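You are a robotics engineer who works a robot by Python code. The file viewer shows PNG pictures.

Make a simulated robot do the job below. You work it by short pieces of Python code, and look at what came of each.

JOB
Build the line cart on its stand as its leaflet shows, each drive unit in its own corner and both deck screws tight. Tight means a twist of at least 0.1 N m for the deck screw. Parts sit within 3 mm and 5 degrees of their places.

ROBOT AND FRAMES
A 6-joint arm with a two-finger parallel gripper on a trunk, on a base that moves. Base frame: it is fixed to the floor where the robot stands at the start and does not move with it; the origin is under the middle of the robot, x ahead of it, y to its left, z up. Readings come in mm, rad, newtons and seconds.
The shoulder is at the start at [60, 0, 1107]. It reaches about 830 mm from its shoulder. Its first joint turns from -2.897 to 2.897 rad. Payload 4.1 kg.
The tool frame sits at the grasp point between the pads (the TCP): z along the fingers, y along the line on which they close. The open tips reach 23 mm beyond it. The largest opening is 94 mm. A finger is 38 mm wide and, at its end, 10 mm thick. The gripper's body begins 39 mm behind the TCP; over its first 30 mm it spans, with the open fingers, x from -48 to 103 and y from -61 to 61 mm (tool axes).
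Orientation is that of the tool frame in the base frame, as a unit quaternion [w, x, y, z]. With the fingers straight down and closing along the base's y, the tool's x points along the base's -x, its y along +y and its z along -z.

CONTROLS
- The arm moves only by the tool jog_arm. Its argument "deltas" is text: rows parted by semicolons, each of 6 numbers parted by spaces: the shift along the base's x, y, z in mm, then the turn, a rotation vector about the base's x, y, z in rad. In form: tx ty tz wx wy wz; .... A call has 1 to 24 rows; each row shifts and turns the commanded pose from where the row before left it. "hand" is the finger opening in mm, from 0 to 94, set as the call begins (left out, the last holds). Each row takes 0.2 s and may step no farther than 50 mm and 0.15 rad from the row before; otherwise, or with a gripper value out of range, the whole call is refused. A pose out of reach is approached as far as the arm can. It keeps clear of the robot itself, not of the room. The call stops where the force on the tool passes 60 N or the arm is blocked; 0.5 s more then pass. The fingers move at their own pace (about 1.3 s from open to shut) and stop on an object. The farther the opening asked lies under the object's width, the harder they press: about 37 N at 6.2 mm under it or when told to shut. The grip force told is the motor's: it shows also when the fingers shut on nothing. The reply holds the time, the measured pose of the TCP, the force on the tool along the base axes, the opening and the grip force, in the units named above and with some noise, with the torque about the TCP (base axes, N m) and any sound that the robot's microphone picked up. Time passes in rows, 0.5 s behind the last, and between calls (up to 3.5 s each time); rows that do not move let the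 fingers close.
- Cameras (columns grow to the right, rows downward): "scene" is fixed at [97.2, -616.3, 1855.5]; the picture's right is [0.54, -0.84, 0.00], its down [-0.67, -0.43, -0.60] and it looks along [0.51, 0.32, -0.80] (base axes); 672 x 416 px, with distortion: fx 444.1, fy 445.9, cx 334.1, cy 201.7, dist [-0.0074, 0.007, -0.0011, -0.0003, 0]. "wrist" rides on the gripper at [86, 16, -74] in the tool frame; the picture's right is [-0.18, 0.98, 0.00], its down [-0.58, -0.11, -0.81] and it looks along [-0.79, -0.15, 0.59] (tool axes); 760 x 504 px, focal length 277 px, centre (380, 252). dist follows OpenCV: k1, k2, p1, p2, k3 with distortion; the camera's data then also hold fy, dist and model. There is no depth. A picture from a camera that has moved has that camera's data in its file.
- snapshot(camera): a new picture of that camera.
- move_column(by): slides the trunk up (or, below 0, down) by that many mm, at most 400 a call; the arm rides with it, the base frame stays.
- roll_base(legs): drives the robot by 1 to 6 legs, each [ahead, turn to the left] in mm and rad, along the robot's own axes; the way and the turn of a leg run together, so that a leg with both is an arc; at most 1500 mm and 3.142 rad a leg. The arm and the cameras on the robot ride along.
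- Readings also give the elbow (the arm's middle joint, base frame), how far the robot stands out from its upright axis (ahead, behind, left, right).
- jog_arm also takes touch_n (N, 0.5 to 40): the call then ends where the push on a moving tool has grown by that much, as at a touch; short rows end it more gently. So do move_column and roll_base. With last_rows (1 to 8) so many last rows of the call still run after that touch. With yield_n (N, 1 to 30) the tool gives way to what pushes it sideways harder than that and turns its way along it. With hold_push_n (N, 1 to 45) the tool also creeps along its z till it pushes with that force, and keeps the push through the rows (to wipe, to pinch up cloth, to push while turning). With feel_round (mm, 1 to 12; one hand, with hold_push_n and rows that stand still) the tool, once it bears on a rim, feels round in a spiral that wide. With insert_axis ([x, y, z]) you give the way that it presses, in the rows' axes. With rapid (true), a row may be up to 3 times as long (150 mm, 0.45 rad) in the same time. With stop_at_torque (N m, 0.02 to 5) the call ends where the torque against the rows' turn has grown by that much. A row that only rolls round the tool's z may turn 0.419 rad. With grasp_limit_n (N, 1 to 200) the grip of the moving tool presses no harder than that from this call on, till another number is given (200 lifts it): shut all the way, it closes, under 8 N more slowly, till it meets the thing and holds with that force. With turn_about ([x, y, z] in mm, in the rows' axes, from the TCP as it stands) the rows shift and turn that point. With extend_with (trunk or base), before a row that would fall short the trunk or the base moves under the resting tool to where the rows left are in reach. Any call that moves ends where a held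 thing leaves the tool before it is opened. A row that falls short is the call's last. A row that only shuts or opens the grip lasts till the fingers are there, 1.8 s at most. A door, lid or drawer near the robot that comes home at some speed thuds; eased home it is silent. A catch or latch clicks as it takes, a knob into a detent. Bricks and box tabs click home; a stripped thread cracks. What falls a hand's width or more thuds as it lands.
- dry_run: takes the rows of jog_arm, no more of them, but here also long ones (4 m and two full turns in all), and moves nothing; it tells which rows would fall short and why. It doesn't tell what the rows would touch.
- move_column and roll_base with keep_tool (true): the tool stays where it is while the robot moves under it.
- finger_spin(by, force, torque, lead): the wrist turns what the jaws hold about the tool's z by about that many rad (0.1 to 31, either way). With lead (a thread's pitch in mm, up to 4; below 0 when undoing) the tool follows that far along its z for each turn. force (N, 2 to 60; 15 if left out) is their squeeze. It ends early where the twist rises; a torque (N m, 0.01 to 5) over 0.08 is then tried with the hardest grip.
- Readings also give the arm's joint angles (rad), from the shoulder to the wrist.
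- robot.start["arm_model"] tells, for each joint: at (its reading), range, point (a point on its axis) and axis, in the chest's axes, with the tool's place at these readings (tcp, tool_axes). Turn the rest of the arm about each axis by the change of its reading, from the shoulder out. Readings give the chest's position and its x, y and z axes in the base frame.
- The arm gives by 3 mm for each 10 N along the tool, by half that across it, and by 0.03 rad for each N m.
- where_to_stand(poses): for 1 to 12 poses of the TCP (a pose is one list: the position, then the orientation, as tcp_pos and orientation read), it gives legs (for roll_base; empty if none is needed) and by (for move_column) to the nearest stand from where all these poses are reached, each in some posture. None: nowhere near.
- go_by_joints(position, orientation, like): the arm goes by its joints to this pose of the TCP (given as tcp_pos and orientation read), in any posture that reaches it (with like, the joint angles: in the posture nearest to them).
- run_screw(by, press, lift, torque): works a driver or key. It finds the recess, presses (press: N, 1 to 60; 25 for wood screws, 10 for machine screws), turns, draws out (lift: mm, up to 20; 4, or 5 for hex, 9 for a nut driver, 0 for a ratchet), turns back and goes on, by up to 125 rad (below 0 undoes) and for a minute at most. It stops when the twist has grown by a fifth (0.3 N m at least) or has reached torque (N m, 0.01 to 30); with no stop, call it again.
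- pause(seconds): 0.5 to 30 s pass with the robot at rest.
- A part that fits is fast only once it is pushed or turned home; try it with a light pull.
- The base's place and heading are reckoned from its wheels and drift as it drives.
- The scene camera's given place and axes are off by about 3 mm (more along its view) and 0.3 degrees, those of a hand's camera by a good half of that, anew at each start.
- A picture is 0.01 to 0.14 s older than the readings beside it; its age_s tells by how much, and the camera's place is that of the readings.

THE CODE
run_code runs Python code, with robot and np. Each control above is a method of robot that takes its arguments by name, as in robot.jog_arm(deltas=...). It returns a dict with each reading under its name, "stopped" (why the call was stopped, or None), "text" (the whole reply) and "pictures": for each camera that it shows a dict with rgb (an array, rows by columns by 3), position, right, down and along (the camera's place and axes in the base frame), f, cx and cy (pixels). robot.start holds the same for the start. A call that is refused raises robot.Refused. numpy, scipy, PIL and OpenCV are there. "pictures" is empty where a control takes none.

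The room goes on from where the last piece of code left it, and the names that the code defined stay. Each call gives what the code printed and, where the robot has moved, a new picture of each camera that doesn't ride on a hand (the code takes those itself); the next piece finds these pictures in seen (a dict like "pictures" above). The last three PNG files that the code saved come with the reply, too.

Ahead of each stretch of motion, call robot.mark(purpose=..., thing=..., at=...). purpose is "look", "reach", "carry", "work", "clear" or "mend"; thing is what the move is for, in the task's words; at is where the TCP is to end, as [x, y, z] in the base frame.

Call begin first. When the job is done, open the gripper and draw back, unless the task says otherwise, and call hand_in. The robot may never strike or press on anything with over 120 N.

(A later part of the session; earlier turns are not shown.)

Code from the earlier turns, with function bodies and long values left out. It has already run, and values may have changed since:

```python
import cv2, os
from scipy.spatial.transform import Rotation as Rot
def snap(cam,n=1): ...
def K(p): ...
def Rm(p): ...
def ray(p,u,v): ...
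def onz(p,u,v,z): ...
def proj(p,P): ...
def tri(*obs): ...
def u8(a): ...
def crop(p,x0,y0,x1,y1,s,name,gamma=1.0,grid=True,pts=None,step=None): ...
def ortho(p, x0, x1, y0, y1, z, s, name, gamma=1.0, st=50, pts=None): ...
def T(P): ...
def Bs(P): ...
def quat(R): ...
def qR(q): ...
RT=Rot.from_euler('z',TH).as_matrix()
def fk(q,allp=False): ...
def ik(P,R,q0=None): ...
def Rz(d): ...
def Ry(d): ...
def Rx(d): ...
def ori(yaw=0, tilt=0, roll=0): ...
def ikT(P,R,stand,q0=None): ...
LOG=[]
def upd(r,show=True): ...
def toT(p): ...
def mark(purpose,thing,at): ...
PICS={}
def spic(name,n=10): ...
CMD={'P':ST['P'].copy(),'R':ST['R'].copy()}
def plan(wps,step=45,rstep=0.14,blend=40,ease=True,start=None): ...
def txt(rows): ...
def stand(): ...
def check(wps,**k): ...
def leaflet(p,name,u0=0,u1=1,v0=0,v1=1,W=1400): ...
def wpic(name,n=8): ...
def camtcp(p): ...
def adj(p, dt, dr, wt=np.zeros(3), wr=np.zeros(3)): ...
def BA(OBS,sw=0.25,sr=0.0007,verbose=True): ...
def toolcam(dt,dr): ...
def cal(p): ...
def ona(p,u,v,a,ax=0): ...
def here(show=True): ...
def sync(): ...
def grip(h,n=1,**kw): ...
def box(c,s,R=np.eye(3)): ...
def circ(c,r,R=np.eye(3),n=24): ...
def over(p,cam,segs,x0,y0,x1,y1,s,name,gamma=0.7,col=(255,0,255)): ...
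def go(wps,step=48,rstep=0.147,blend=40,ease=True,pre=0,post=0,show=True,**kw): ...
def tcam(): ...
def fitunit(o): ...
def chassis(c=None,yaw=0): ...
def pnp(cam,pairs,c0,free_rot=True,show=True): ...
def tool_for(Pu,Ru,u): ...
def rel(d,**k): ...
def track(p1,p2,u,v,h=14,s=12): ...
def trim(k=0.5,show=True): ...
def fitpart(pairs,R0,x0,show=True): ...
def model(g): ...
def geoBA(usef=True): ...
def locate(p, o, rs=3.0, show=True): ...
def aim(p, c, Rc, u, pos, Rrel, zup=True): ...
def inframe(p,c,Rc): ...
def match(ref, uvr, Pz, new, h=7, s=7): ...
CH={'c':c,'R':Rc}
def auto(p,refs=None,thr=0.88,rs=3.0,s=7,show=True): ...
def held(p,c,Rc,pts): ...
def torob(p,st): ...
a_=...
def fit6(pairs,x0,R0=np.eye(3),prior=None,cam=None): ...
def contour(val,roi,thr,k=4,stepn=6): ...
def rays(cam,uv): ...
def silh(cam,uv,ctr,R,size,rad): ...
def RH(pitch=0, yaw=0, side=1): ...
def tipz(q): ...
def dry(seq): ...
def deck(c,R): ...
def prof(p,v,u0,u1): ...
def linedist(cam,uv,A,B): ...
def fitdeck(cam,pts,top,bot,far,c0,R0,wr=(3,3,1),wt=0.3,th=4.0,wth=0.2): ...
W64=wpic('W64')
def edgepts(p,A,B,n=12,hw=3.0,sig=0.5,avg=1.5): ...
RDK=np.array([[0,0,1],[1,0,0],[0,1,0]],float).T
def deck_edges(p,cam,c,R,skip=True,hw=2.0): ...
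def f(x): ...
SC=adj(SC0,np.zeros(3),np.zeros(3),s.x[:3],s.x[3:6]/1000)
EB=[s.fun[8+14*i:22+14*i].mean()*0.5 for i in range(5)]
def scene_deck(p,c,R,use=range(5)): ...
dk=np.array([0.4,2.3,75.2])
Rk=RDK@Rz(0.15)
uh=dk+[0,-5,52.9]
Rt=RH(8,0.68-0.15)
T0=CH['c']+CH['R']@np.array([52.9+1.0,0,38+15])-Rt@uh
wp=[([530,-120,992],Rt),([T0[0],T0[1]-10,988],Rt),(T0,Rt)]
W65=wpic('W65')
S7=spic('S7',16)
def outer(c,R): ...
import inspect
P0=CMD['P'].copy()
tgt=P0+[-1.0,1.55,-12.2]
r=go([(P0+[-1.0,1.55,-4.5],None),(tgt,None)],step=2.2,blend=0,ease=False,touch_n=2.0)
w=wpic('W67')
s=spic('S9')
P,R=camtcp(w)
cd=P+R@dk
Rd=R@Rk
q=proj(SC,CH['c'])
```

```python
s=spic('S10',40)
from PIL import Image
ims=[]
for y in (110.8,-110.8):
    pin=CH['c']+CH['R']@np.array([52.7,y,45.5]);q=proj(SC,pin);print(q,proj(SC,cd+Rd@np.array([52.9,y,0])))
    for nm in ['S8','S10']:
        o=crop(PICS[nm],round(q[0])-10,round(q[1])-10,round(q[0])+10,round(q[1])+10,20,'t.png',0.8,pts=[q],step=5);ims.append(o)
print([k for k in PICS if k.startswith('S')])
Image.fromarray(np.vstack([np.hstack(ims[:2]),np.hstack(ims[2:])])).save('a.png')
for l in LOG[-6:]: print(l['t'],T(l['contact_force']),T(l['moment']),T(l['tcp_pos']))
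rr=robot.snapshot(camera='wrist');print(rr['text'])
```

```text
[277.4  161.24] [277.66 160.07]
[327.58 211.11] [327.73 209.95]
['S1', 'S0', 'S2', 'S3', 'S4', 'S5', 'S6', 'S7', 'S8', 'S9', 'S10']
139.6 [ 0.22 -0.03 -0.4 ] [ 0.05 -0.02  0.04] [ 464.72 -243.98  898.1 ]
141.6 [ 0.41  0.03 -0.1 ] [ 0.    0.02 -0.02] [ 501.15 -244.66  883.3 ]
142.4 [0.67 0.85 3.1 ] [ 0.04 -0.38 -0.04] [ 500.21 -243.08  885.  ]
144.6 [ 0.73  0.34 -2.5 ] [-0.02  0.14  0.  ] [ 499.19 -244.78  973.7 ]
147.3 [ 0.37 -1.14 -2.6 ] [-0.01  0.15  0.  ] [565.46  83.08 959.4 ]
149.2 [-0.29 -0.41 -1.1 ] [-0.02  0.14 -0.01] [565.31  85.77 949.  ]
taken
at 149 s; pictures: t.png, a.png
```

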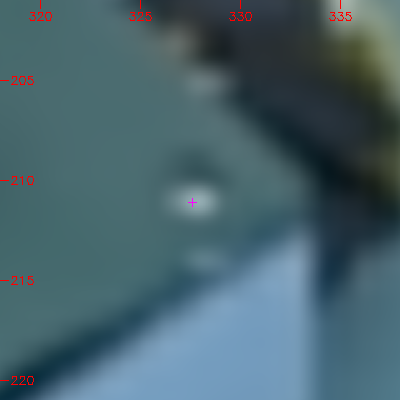

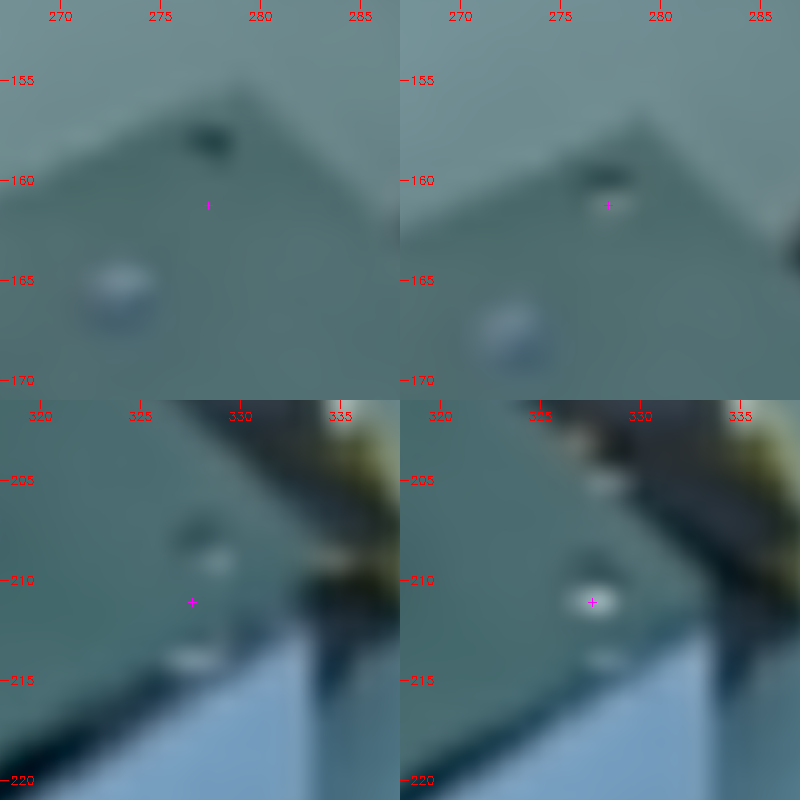

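```python
P,R=camtcp(PICS['W67'])
H=P+R@uh
print(H,Rot.from_matrix(R@RH(8,0.53).T).as_rotvec()*1000,Rot.from_matrix(CMD['R']@R.T).as_rotvec()*1000)
Rn=Rz(0.53)@Ry(-1.6)@Rz(-0.53)@R
Hn=H+[-0.4,-0.1,-3.6]
Pn=Hn-Rn@uh
print(Pn-P)
mark('carry','deck',Pn)
r=go([(Pn,Rn)],step=1.6,ease=False,touch_n=3.5,post=3)
print(r['text'][-400:])
w=wpic('W68');s=spic('S11',30)
P,R=camtcp(w);print(P,CMD['P'])
cd=P+R@dk;Rd=R@Rk
held(w,CH['c'],CH['R'],{'uh':uh,'dk':dk,'ftip':(0,-13,23)})
over(w,cal(w),deck(cd,Rd)+outer(CH['c'],CH['R']),150,0,500,330,3,'a.png')
q=proj(SC,CH['c'])
crop(s,q[0]-70,q[1]-60,q[0]+70,q[1]+50,8,'c.png',0.8)
def pinview(names):
    ims=[]
    for y in (110.8,-110.8):
        pin=CH['c']+CH['R']@np.array([52.7,y,45.5]);q=proj(SC,pin)
        ims.append(np.hstack([crop(PICS[nm],round(q[0])-10,round(q[1])-10,round(q[0])+10,round(q[1])+10,20,'b.png',0.8,pts=[q],step=5) for nm in names]))
    Image.fromarray(np.vstack(ims)).save('b.png')
pinview(['S10','S11'])
```

```text
[692.46  86.77 929.83] [-1.34 -2.46 -2.62] [-0.  0. -0.]
[-0.91 -0.1  -7.14]
t 150.4 P [564.93  85.01 948.1 ] z [ 0.99  0.01 -0.12] yaw -88.51 F [ 0.85 -0.35 -1.2 ] M [-0.04  0.06  0.04] gap 4.8 gf 37.1 stop stopped in row 4: the force on the tool changed by as much as was asked; the commanded pose now lies on the row's line, as far along as the tool got
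    joints allow a turn about the tool's z of : [4.538, -1.396]
    stopped in row 4 : the force on the tool changed by as much as was asked; the commanded pose now lies on the row's line, as far along as the tool got
avel left (down, up): [-588.0, 2.0]
robot x, y, heading: [125.1, 208.3, -1.245]
stands out: [456.0, 255.0, 349.0, 268.0]
chest position: [125.4, 206.5, 1157.5]
chest axes: [[0.3195, -0.9476, -0.0002], [0.9476, 0.3195, -0.0003], [0.0003, -0.0001, 1.0]]
stopped in row 4: the force on the tool changed by as much as was asked; the commanded pose now lies on the row's line, as far along as the tool got
[565.75  86.95 946.47] [565.75  86.95 946.47]
   uh [53.69  2.17 41.84]
   dk [ 1.79  2.46 53.22]
   ftip [-51.88   2.23  44.38]
at 150 s; pictures: scene, a.png, c.png, b.png
```

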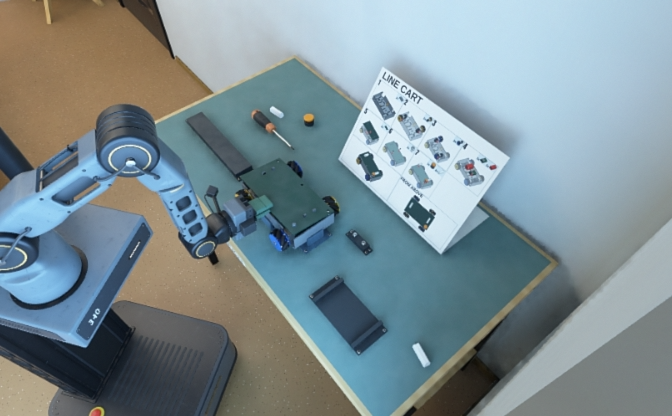

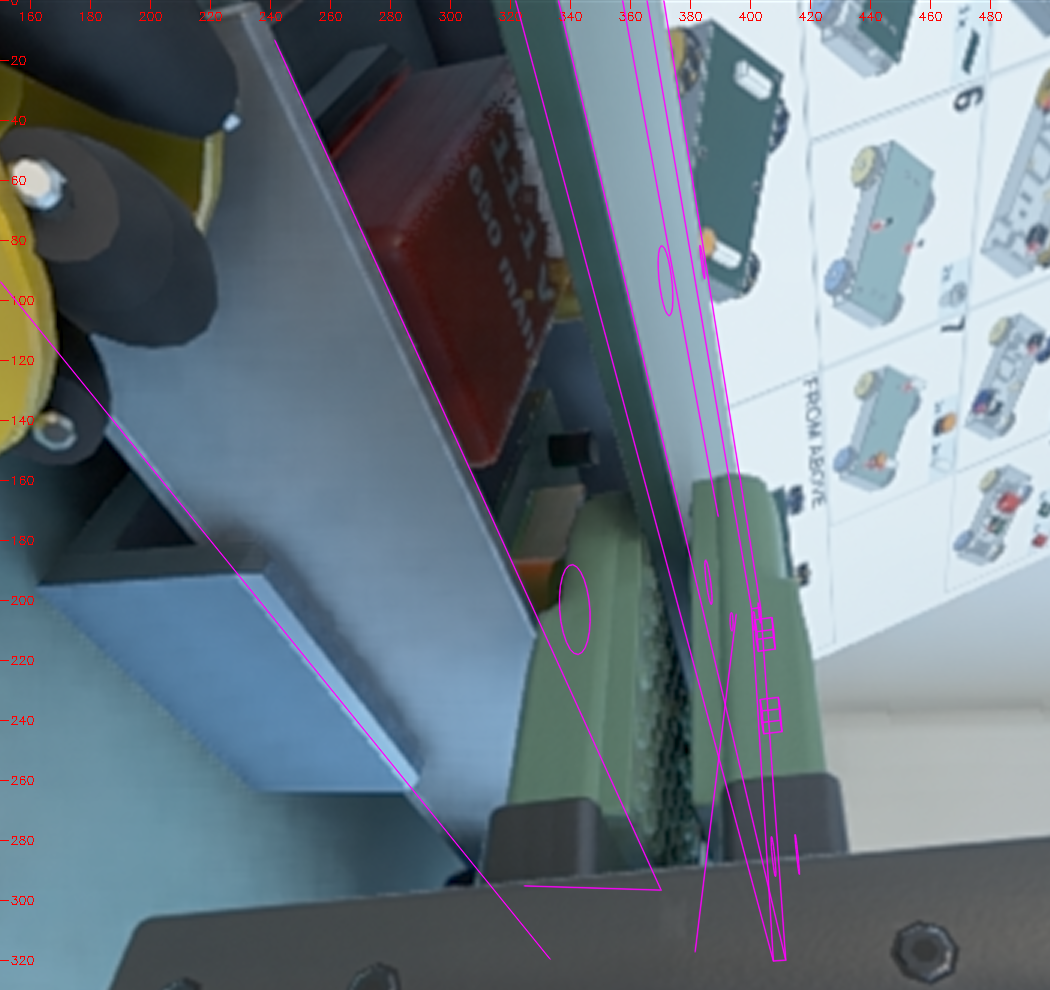

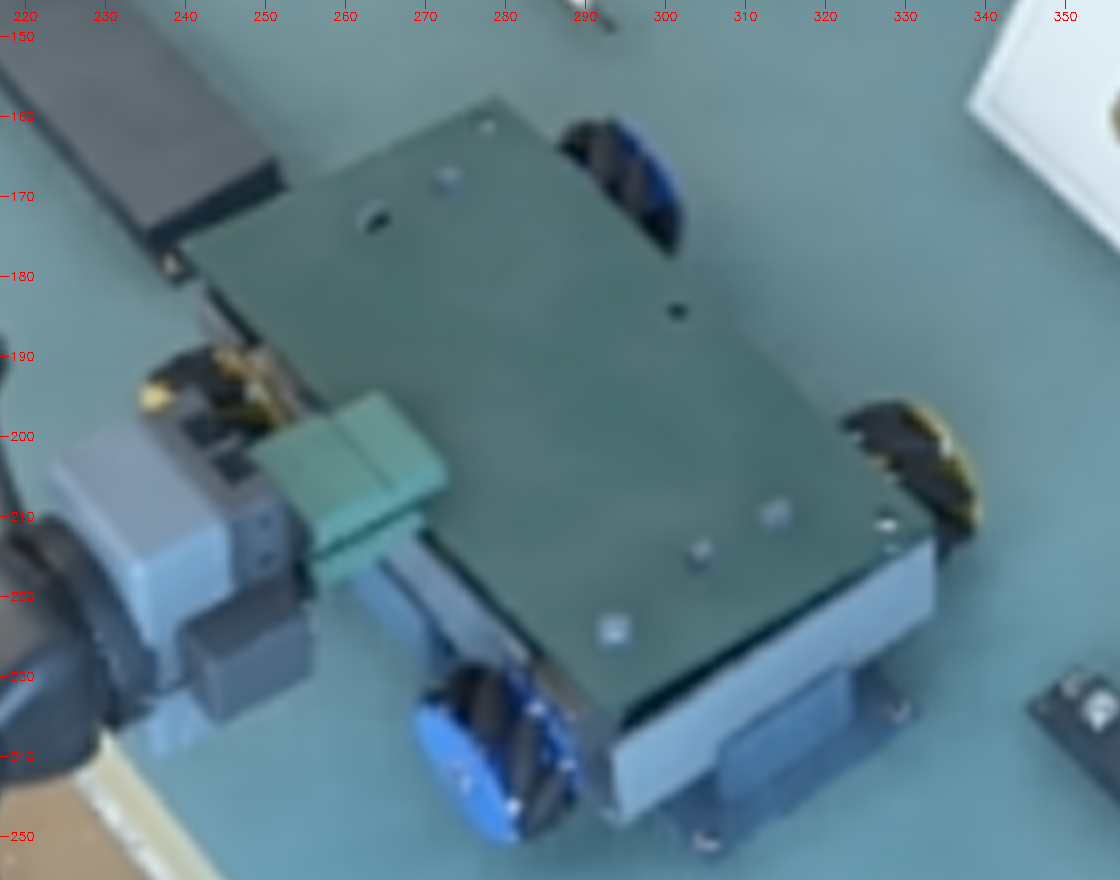

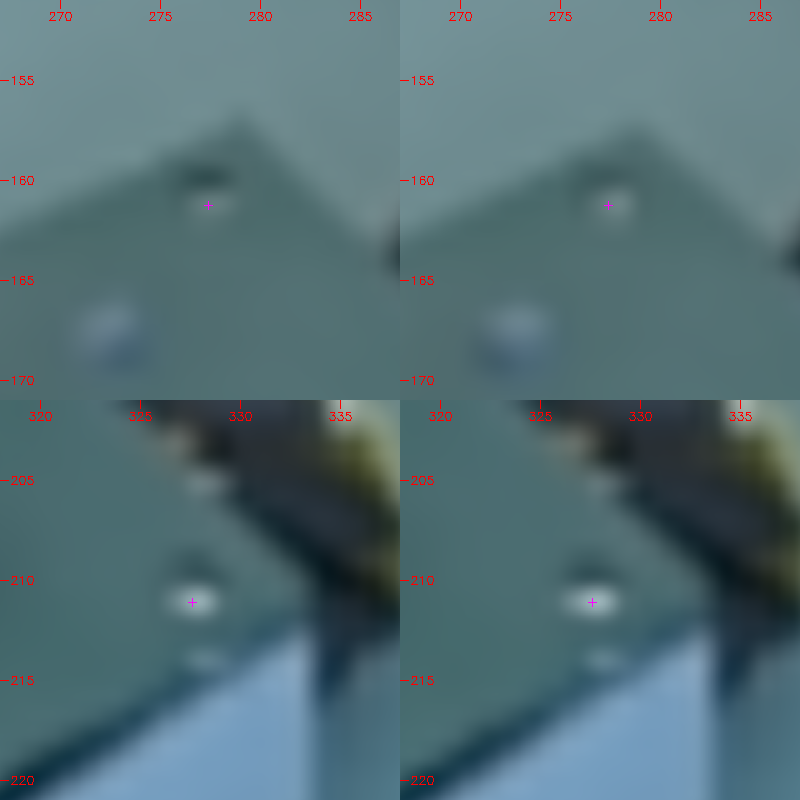

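```python
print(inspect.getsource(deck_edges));print(EB)
from scipy.ndimage import map_coordinates
def prof(p,A,B,n=40,w=3.5):
    a,b=proj(SC,A),proj(SC,B);t=(b-a)/np.linalg.norm(b-a);nn=np.array([-t[1],t[0]])
    d=np.arange(-w,w+.01,0.1);ts=np.linspace(0,1,n)
    pts=a[None,None]+ts[:,None,None]*(b-a)+d[None,:,None]*nn
    g=p['rgb'].mean(2);v=map_coordinates(g,[pts[...,1],pts[...,0]],order=3).mean(0)
    dz=(proj(SC,(A+B)/2+[0,0,1])-proj(SC,(A+B)/2))@nn
    return d,v,dz
C=lambda *v:CH['c']+CH['R']@np.array(v,float)
segs={'far L':(C(64.7,105,46),C(64.7,118,46)),'far mid':(C(64.7,-35,46),C(64.7,25,46)),'left far':(C(35,120,49),C(60,120,46)),'left near':(C(-60,120,62),C(-30,120,58)),'right far':(C(35,-120,49),C(60,-120,46)),'right near':(C(-60,-120,62),C(-30,-120,58))}
import matplotlib;matplotlib.use('Agg');import matplotlib.pyplot as plt
fig,ax=plt.subplots(2,3,figsize=(14,8))
for a_,(k,(A,B)) in zip(ax.ravel(),segs.items()):
    for nm in ['S8','S10','S11']:
        d,v,dz=prof(PICS[nm],A,B);a_.plot(d/dz,v,label=nm)
    a_.set_title(k);a_.grid();a_.set_xlim(-15,20)
a_.legend();plt.savefig('a.png');plt.close()
```

```text
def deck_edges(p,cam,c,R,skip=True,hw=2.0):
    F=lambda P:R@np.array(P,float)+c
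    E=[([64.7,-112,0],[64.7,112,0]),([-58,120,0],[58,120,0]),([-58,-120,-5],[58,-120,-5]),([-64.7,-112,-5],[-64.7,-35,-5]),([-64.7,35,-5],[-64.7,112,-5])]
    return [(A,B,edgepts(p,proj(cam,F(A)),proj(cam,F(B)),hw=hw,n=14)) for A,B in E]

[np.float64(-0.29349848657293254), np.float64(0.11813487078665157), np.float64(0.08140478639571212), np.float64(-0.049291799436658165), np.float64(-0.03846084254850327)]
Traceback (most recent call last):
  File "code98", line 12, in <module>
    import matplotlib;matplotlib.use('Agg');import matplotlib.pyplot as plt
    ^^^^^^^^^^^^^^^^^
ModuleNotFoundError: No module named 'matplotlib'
at 150 s; pictures: none, as the robot has not moved
```

```python
def plot(curves,title,xl=(-15,20),W=450,Hh=300):
    im=np.full((Hh,W,3),255,np.uint8);lo=min(c[1].min() for c in curves);hi=max(c[1].max() for c in curves)
    X=lambda x:(x-xl[0])/(xl[1]-xl[0])*W
    for x in range(int(np.ceil(xl[0]/5)*5),int(xl[1])+1,5):
        cv2.line(im,(int(X(x)),0),(int(X(x)),Hh),(200,200,200),1);cv2.putText(im,str(x),(int(X(x))+2,Hh-4),0,0.4,(0,0,0),1)
    for (x,y),col in zip(curves,[(0,0,255),(0,160,0),(255,0,0),(0,0,0),(255,0,255)]):
        pts=np.c_[X(x),(Hh-20)-(y-lo)/(hi-lo+1e-6)*(Hh-45)]
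        cv2.polylines(im,[np.round(pts*8).astype(np.int32)],False,col,1,cv2.LINE_AA,3)
    cv2.putText(im,title,(5,14),0,0.5,(0,0,0),1);cv2.rectangle(im,(0,0),(W-1,Hh-1),(0,0,0),1);return im
def profs(names):
    ims=[]
    for k,(A,B) in segs.items():
        cs=[]
        for nm in names:
            d,v,dz=prof(PICS[nm],A,B);cs.append((d/dz,v))
        ims.append(plot(cs,k+' z0=%.1f px/mm %.2f'%((A[2]+B[2])/2-CH['c'][2],dz)))
    Image.fromarray(np.vstack([np.hstack(ims[:3]),np.hstack(ims[3:])])).save('a.png')
profs(['S8','S10','S11'])
```

```text
at 150 s; pictures: a.png
```

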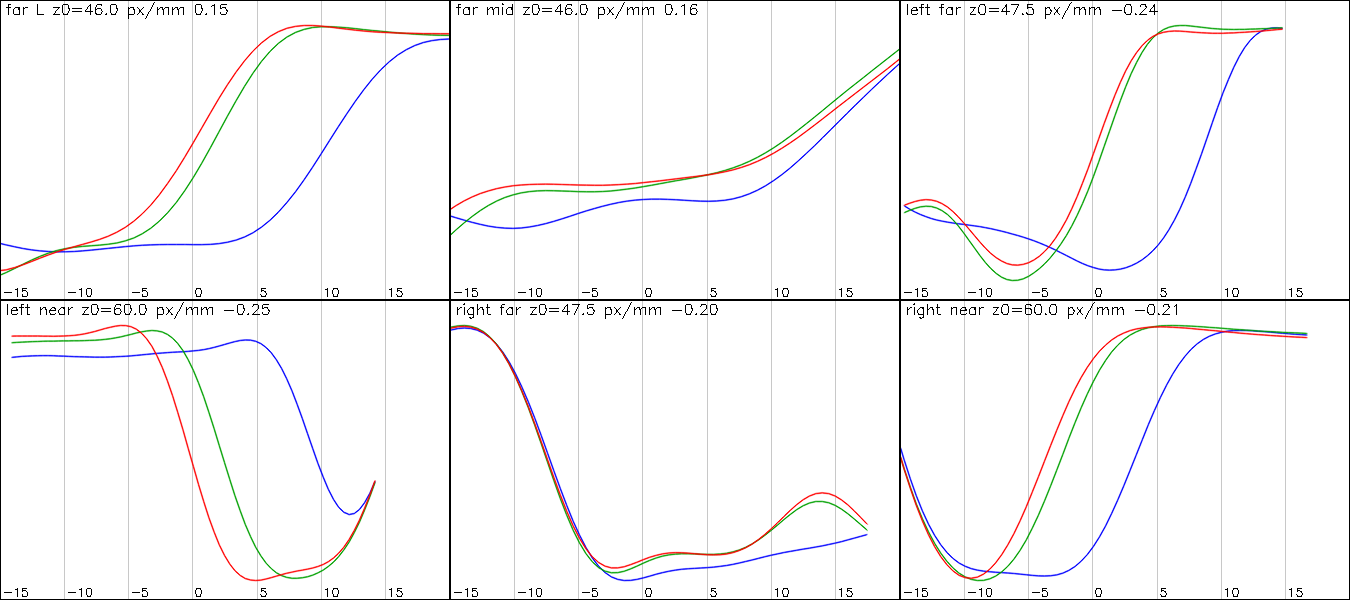

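```python
def pinview(names,s=17):
    ims=[]
    for y in (110.8,-110.8):
        pin=CH['c']+CH['R']@np.array([52.7,y,45.5]);q=proj(SC,pin)
        ims.append(np.hstack([crop(PICS[nm],round(q[0])-10,round(q[1])-10,round(q[0])+10,round(q[1])+10,s,'b.png',0.8,pts=[q],step=5) for nm in names]))
    Image.fromarray(np.vstack(ims)).save('b.png')
pinview(['S5','S6','S8','S11'])
s=PICS['S11']
def enh(p,x0,y0,x1,y1,s,lo,hi):
    q=dict(p);q['rgb']=(p['rgb']-lo)/(hi-lo)*255;return q
e=enh(s,0,0,0,0,0,30,130)
over(e,SC,box(cd+Rd@np.array([0,0,-2.5]),[129.4,240,5],Rd)+outer(CH['c'],CH['R']),288,198,340,242,22,'a.png',1.0)
crop(e,288,198,340,242,22,'c.png',1.0)
print(np.degrees(Rot.from_matrix(CH['R'].T@Rd).as_rotvec()))
```

```text
[-0.35  6.97 -0.11]
at 150 s; pictures: b.png, a.png, c.png
```

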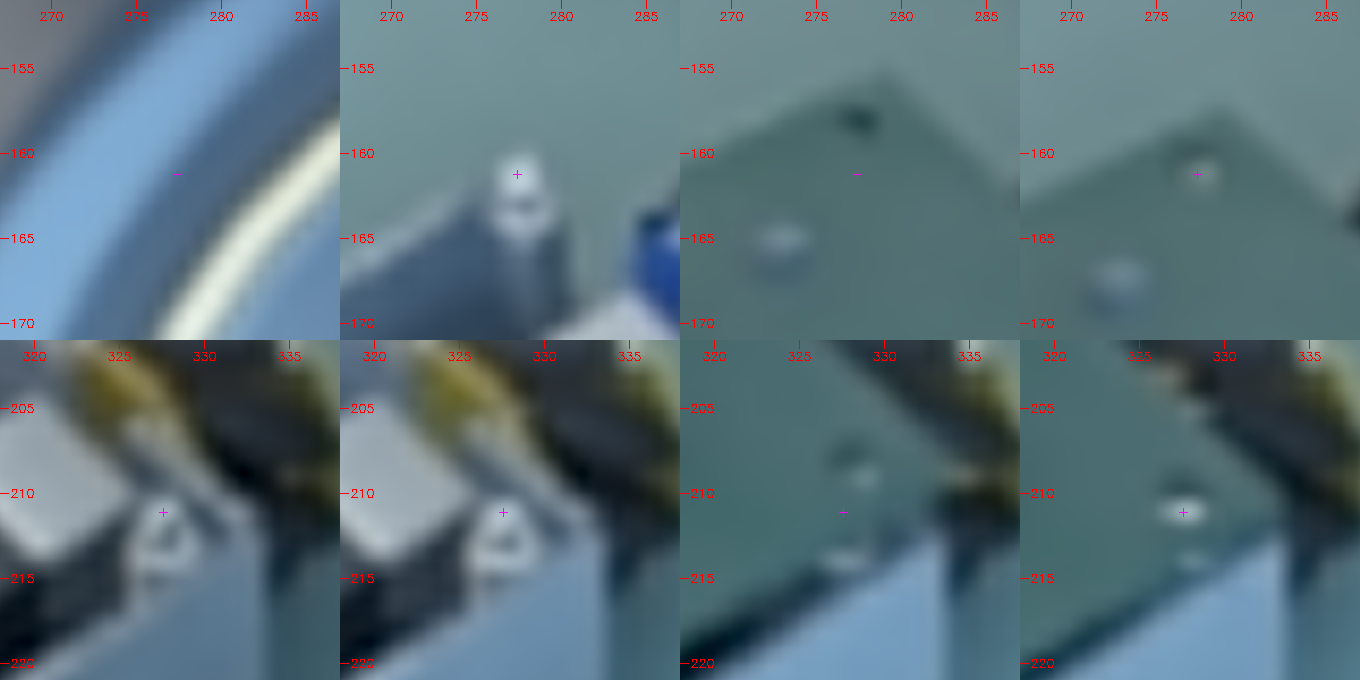

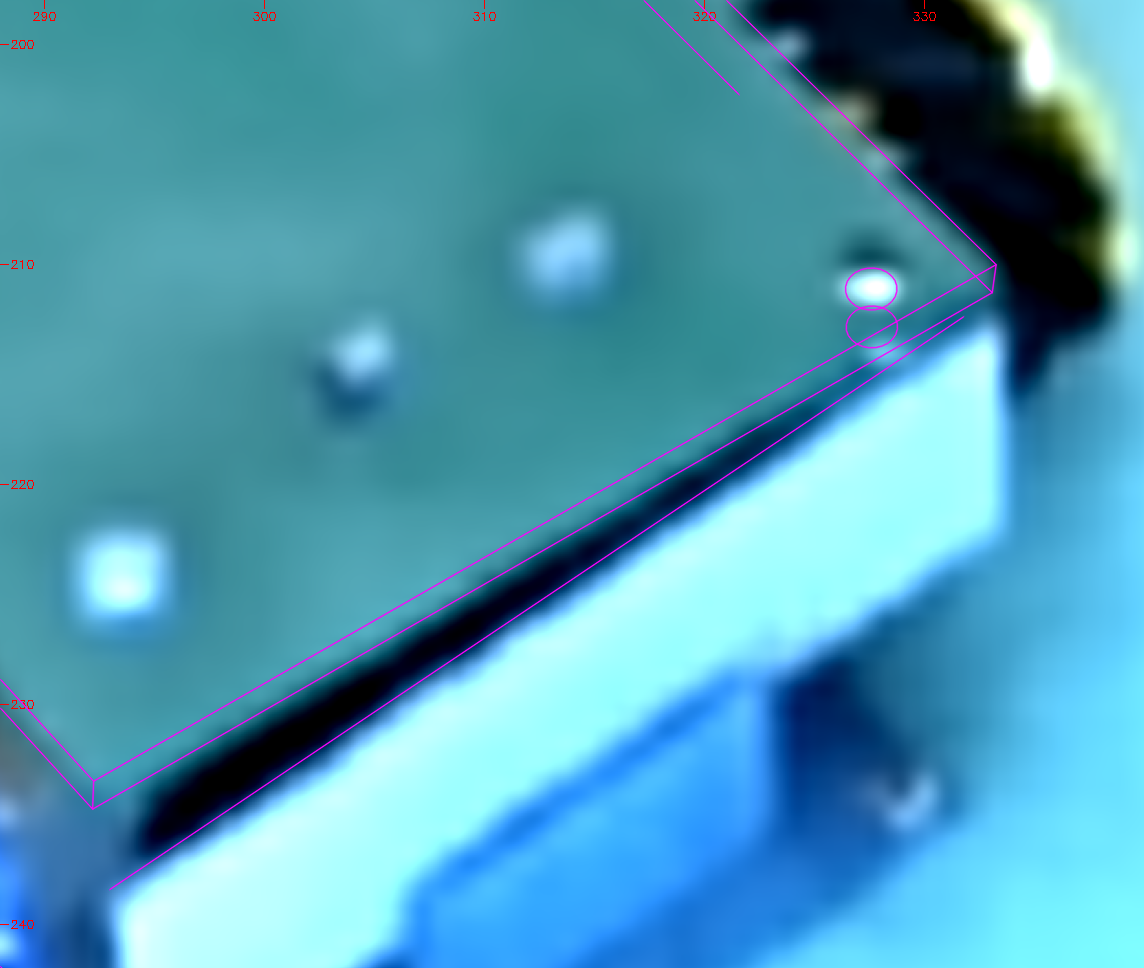

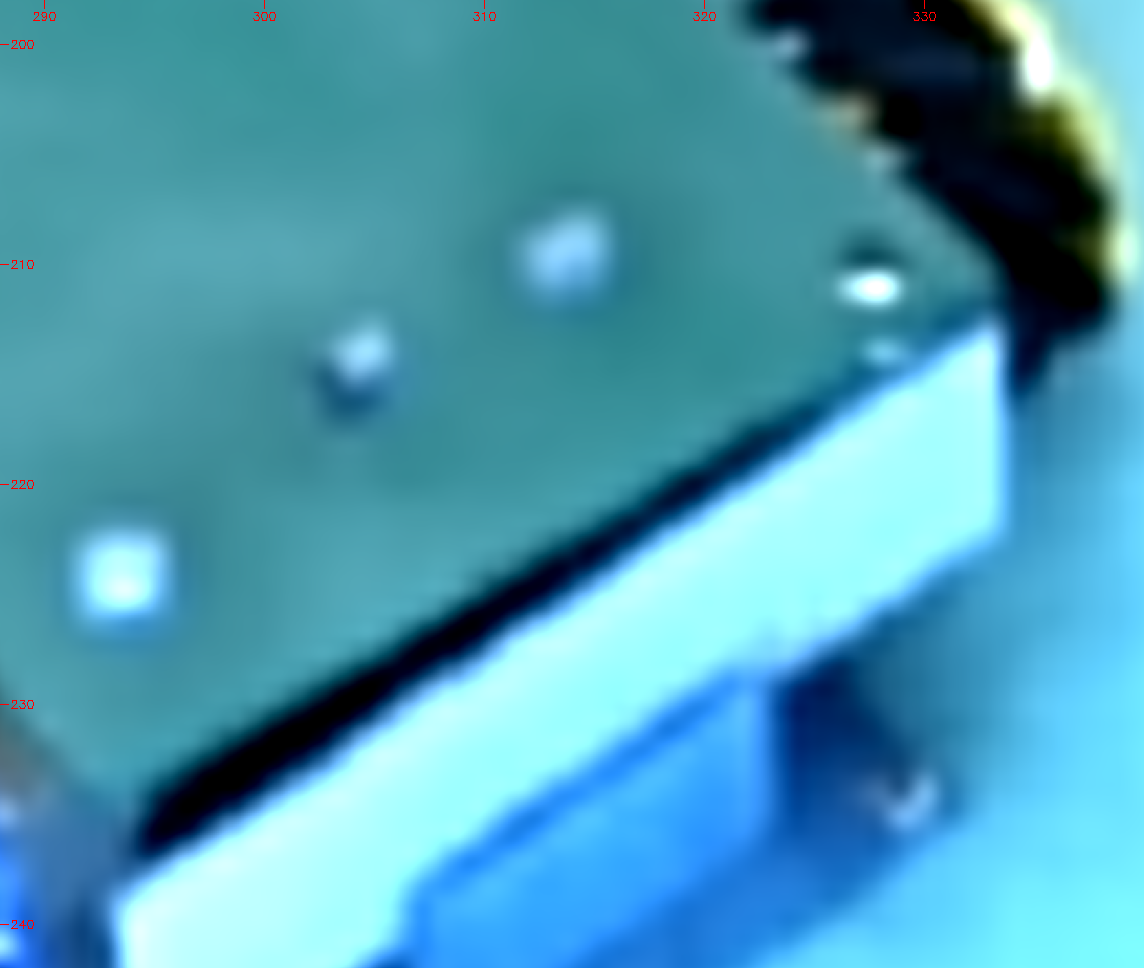

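```python
cand=[]
for k,p in PICS.items():
    if not k.startswith('W') or k in('W65','W66','W67','W68'): continue
    for y in (110.8,-110.8):
        pin=C(52.7,y,42);cam=cal(p);d=pin-cam['position']
        if d@cam['along']>20:
            q=proj(cam,pin)
            if 15<q[0]<745 and 15<q[1]<270: cand.append((d@cam['along'],k,y,q,np.degrees(np.arcsin(-d[2]/np.linalg.norm(d)))))
cand.sort(key=lambda t:t[0])
ims=[]
for c_ in cand[:12]:
    print(c_);q=c_[3]
    ims.append(crop(PICS[c_[1]],round(q[0])-28,round(q[1])-28,round(q[0])+28,round(q[1])+28,6,'a.png',0.8))
Image.fromarray(np.vstack([np.hstack(ims[i:i+4]) for i in (0,4,8)])).save('a.png')
```

```text
(np.float64(134.8436010401849), 'W49', 110.8, array([687.55, 268.95]), np.float64(18.18627550536503))
(np.float64(151.1192532931592), 'W58', 110.8, array([543.01, 265.09]), np.float64(28.30822661512756))
(np.float64(152.491813479949), 'W8', -110.8, array([341.6 , 239.99]), np.float64(36.895753631483934))
(np.float64(152.7178719528694), 'W30', 110.8, array([451.1 , 207.65]), np.float64(43.53757666095135))
(np.float64(155.08208969387968), 'W32', 110.8, array([447.91, 197.01]), np.float64(45.6068512591703))
(np.float64(155.71877924456487), 'W48', 110.8, array([646.1 , 207.26]), np.float64(27.939664486870264))
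(np.float64(159.3477874471308), 'W52', 110.8, array([637.89, 196.7 ]), np.float64(29.678901354241336))
(np.float64(160.58496681624555), 'W9', -110.8, array([347.67, 233.91]), np.float64(54.17714920533523))
(np.float64(161.68196954086255), 'W17', -110.8, array([342.3 , 228.79]), np.float64(48.893059992797134))
(np.float64(164.59776080273147), 'W29', 110.8, array([442.91, 188.79]), np.float64(47.61441437858421))
(np.float64(169.69818247402742), 'W37', 110.8, array([716.95, 235.22]), np.float64(23.899008173368607))
(np.float64(172.16955884698598), 'W60', 110.8, array([523.63, 212.42]), np.float64(38.28394100849446))
at 150 s; pictures: a.png
```

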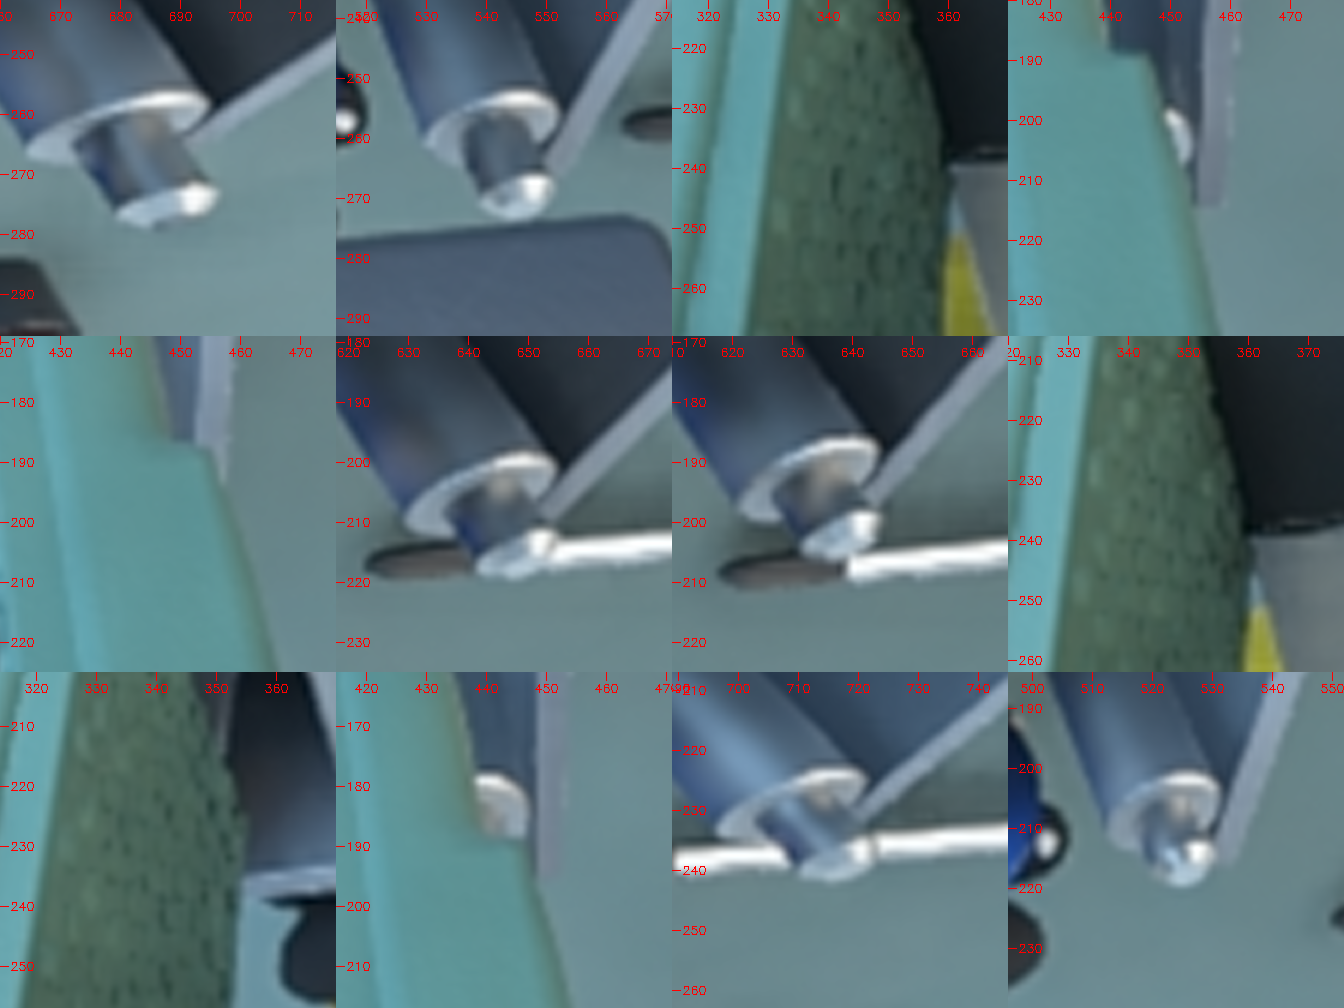

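```python
Rn=Rz(0.53)@Ry(-0.35)@Rx(0.25)@Rz(-0.53)@CMD['R']
Pn=CMD['P']+[-0.2,0,-4.3]
mark('carry','deck',Pn)
r=go([(Pn,Rn)],step=1.5,ease=False,touch_n=9,post=3)
print([l for l in r['text'].split('\n') if 'force' in l])
w=wpic('W69');s=spic('S12',30)
P,R=camtcp(w);print(P,CMD['P'])
cd=P+R@dk;Rd=R@Rk
held(w,CH['c'],CH['R'],{'uh':uh,'dk':dk,'ftip':(0,-13,23)})
print(np.degrees(Rot.from_matrix(CH['R'].T@Rd).as_rotvec()))
over(w,cal(w),deck(cd,Rd)+outer(CH['c'],CH['R']),150,0,500,330,3,'c.png')
pinview(['S10','S11','S12'])
profs(['S8','S10','S11','S12'])
```

```text
t 151.8 P [565.05  84.31 944.1 ] z [ 0.99  0.01 -0.11] yaw -90.85 F [ 1.6  -1.68 -0.5 ] M [-0.04 -0.   -0.29] gap 4.8 gf 36.5 stop None
    mean force : [1.11, -1.59, -1.03]
    joints allow a turn about the tool's z of : [4.538, -1.396]
['contact_force: [1.0, -2.1, -0.5]', 'mean force: [1.11, -1.59, -1.03]', 'gripper_force: 36.5']
[565.93  84.87 944.65] [565.55  86.95 942.17]
   uh [53.98 -0.01 40.89]
   dk [ 2.    0.29 51.92]
   ftip [-51.61   0.24  42.7 ]
[ 0.13  6.58 -0.19]
at 152 s; pictures: scene, c.png, b.png, a.png
```

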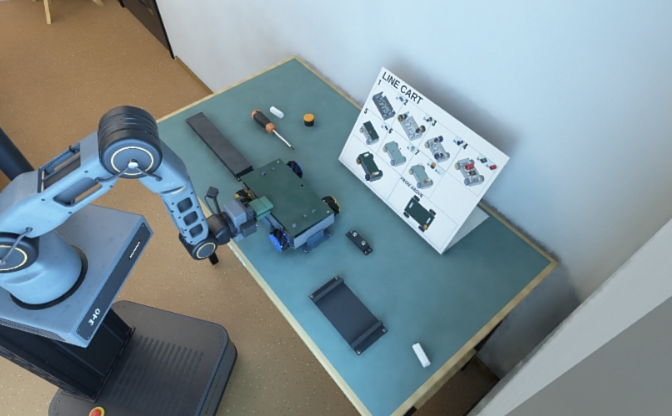

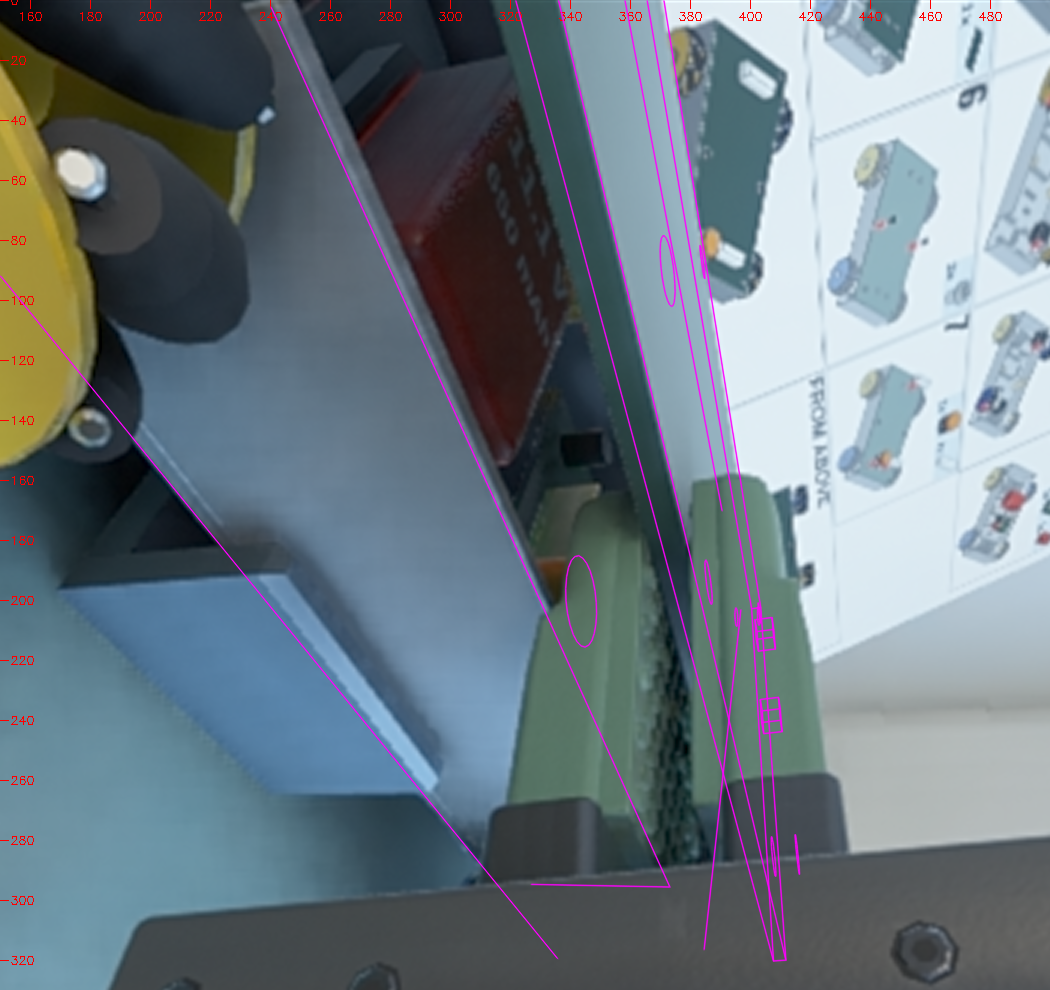

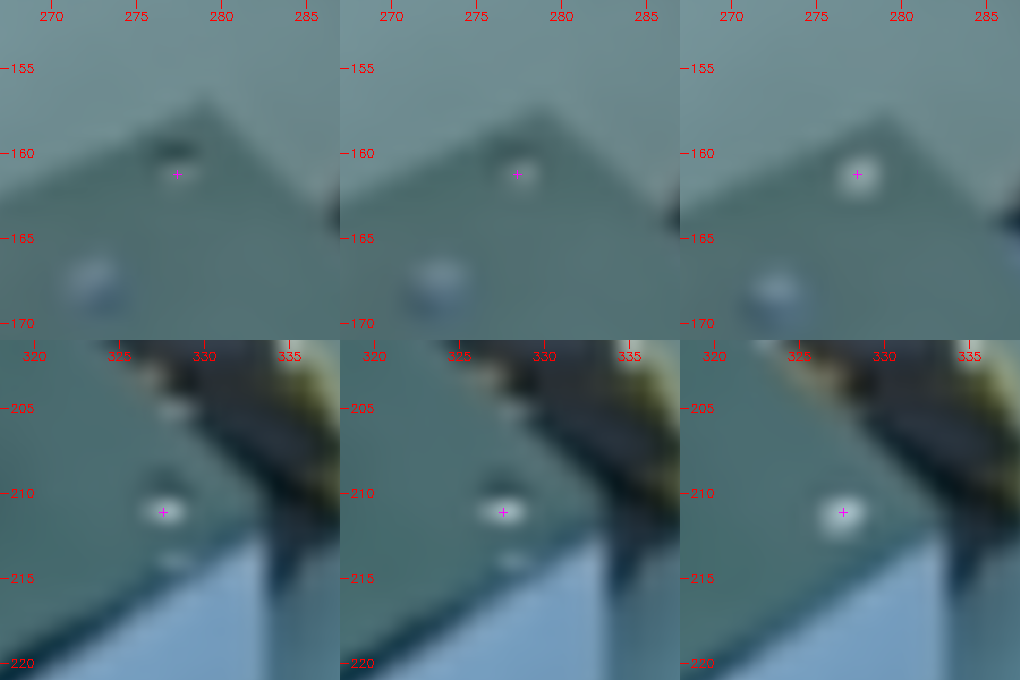

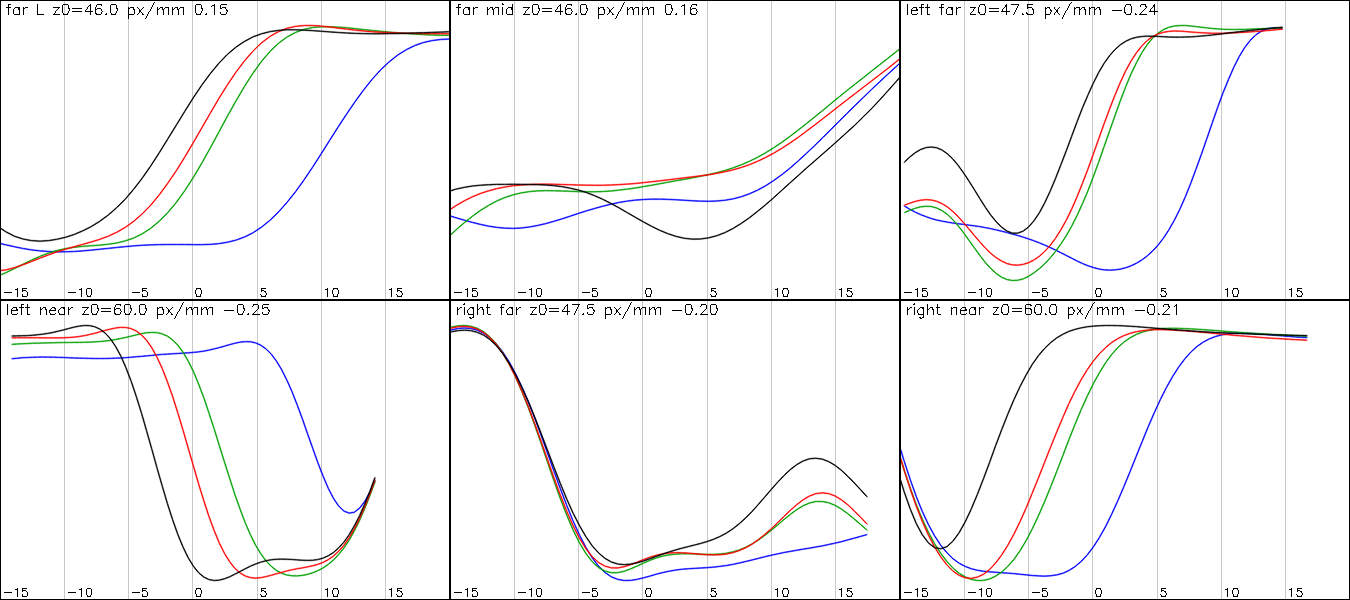

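```python
CMD['P']=np.array([565.4,85.0,943.8])
P0=CMD['P'].copy()
mark('clear','deck',P0+[-38,0,3])
r=go([(P0+[0,0,1.6],None)],step=0.8,ease=False,post=3,hand=12.5)
w=wpic('W70');P,R=camtcp(w);print(P)
over(w,cal(w),outer(CH['c'],CH['R']),250,100,450,300,5,'c.png')
s=spic('S13',20);pinview(['S12','S13'])
```

```text
t 153.6 P [564.08  85.99 946.1 ] z [ 0.99  0.01 -0.11] yaw -89.31 F [ 0.06 -0.19 -1.5 ] M [-0.02  0.    0.  ] gap 13.2 gf 0.4 stop None
    mean force : [-0.05, -0.1, -0.8]
    joints allow a turn about the tool's z of : [4.538, -1.396]
[564.5   85.85 945.36]
at 154 s; pictures: scene, c.png, b.png
```

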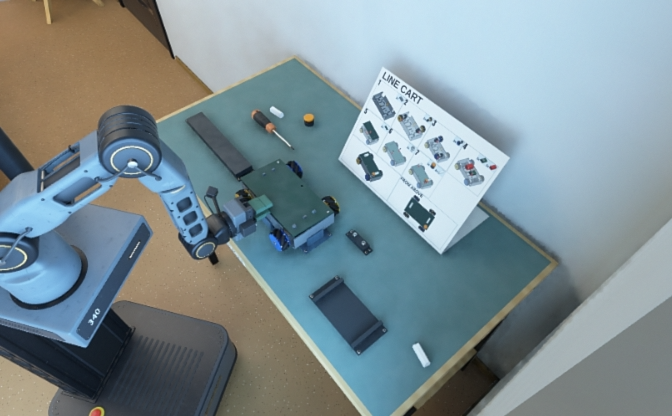

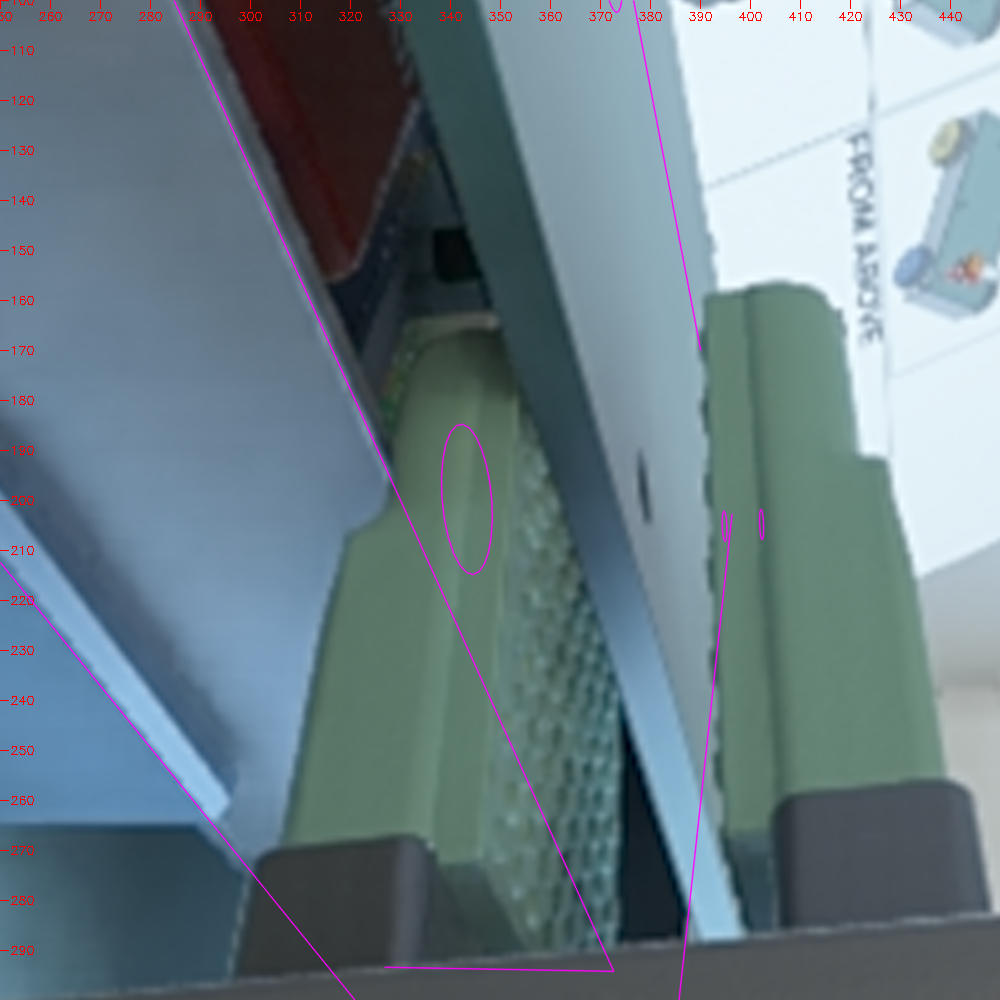

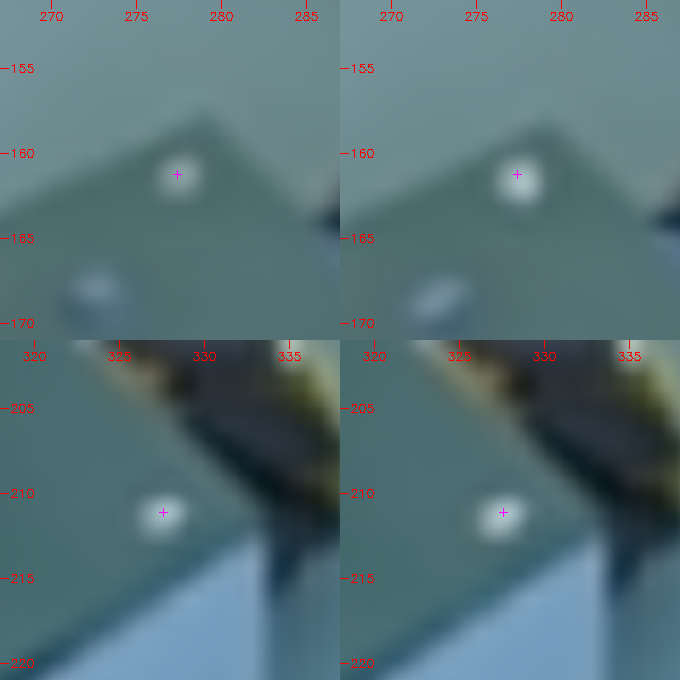

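```python
print(stand())
ims=[]
for k,p in PICS.items():
    if not k.startswith('W'): continue
    cam=cal(p);X=np.array([725.5,-116,878]);d=X-cam['position']
    if d@cam['along']>20:
        q=proj(cam,X)
        if 15<q[0]<745 and 15<q[1]<275: print(k,round(d@cam['along']),q,round(np.degrees(np.arcsin(-d[2]/np.linalg.norm(d)))))
def Q(P,R):
    q=Rot.from_matrix(RT@R).as_quat();return [float(x) for x in Bs(P)]+[float(q[3]),float(q[0]),float(q[1]),float(q[2])]
poses=[Q([725,-98,903],ori(0)),Q([725,-131,903],ori(0)),Q([586,85,955],ori(0)),Q([692,86,955],ori(0))]
print(robot.where_to_stand(poses=poses)['text'])
poses+=[Q([895,319,900],ori(0)),Q([843,425,890],ori(0)),Q([636,-429,890],ori(0))]
print(robot.where_to_stand(poses=poses)['text'])
print(robot.start['arm_model'])
```

```text
[np.float64(54.58233317817772), np.float64(235.41601242232102), np.float64(-53.21756152605754), np.float64(1157.5)]
W1 514 [332.43 189.82] 48
W2 199 [123.73 101.7 ] 45
W7 244 [262.22 192.45] 44
W8 221 [248.33 226.89] 36
W9 233 [261.14 244.19] 46
W10 206 [243.92 271.27] 40
W11 202 [236.58 266.93] 35
W12 202 [238.75 269.56] 35
W13 202 [237.48 267.4 ] 35
W14 204 [238.68 265.94] 36
W15 202 [237.65 267.77] 35
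W16 203 [236.8  270.01] 35
W17 233 [255.07 232.47] 43
W21 308 [153.45 255.5 ] 27
W25 300 [143.86 265.8 ] 25
W29 266 [104.64 222.8 ] 28
W30 253 [ 92.05 236.97] 26
W32 255 [ 92.62 230.98] 27
W36 282 [287.31 236.33] 37
W37 271 [282.31 254.72] 33
W41 332 [313.54 213.12] 43
W42 361 [322.85 184.25] 49
W48 254 [212.69 232.34] 31
W49 236 [200.25 270.43] 24
W52 258 [213.91 228.06] 32
W56 275 [171.72 229.32] 32
W57 275 [166.03 228.12] 31
W58 251 [144.06 271.27] 24
W60 274 [165.12 238.57] 30
W61 273 [554.57 173.1 ] 36
W65 379 [364.95 238.  ] 16
W66 379 [364.95 238.  ] 16
W67 380 [371.43 237.74] 15
W68 380 [371.51 238.94] 14
W69 378 [372.98 238.21] 14
W70 380 [372.72 237.77] 14
legs: [[0.0, 0.321], [237.2, 0.0], [0.0, -0.321]]
by: 0.0
legs: [[0.0, 0.464], [335.4, 0.0], [0.0, -0.202]]
by: -300.0
{'at': [0.90146, -0.37437, 0.0, 2.14937, 0.0, 1.36677, -0.90146], 'range': [[-2.86234, 2.86234], [-1.46608, 2.05949], [0.0, 0.0], [0.03491, 2.56563], [-2.86234, 2.86234], [-2.00713, 2.00713], [-3.00197, 3.00197]], 'point': [[60.0, 0.0, -160.8], [60.0, 0.0, 0.1], [38.8, 26.8, 87.2], [10.1, 63.1, 303.9], [80.2, -25.5, 317.5], [219.3, -201.4, 271.0], [219.3, -201.4, 201.0]], 'axis': [[0.0, 0.0, -1.0], [0.7842, 0.6205, 0.0], [0.0, 0.0, 0.0], [0.7842, 0.6205, 0.0], [0.6076, -0.768, -0.2028], [0.7842, 0.6205, -0.0001], [-0.0001, 0.0001, -1.0]], 'slides': [False, False, False, False, False, False, False], 'tcp': [219.3, -201.4, 94.0], 'tool_axes': [[-1.0, 0.0, 0.0001], [0.0, 1.0, 0.0001], [-0.0001, 0.0001, -1.0]]}
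at 154 s; pictures: scene
```

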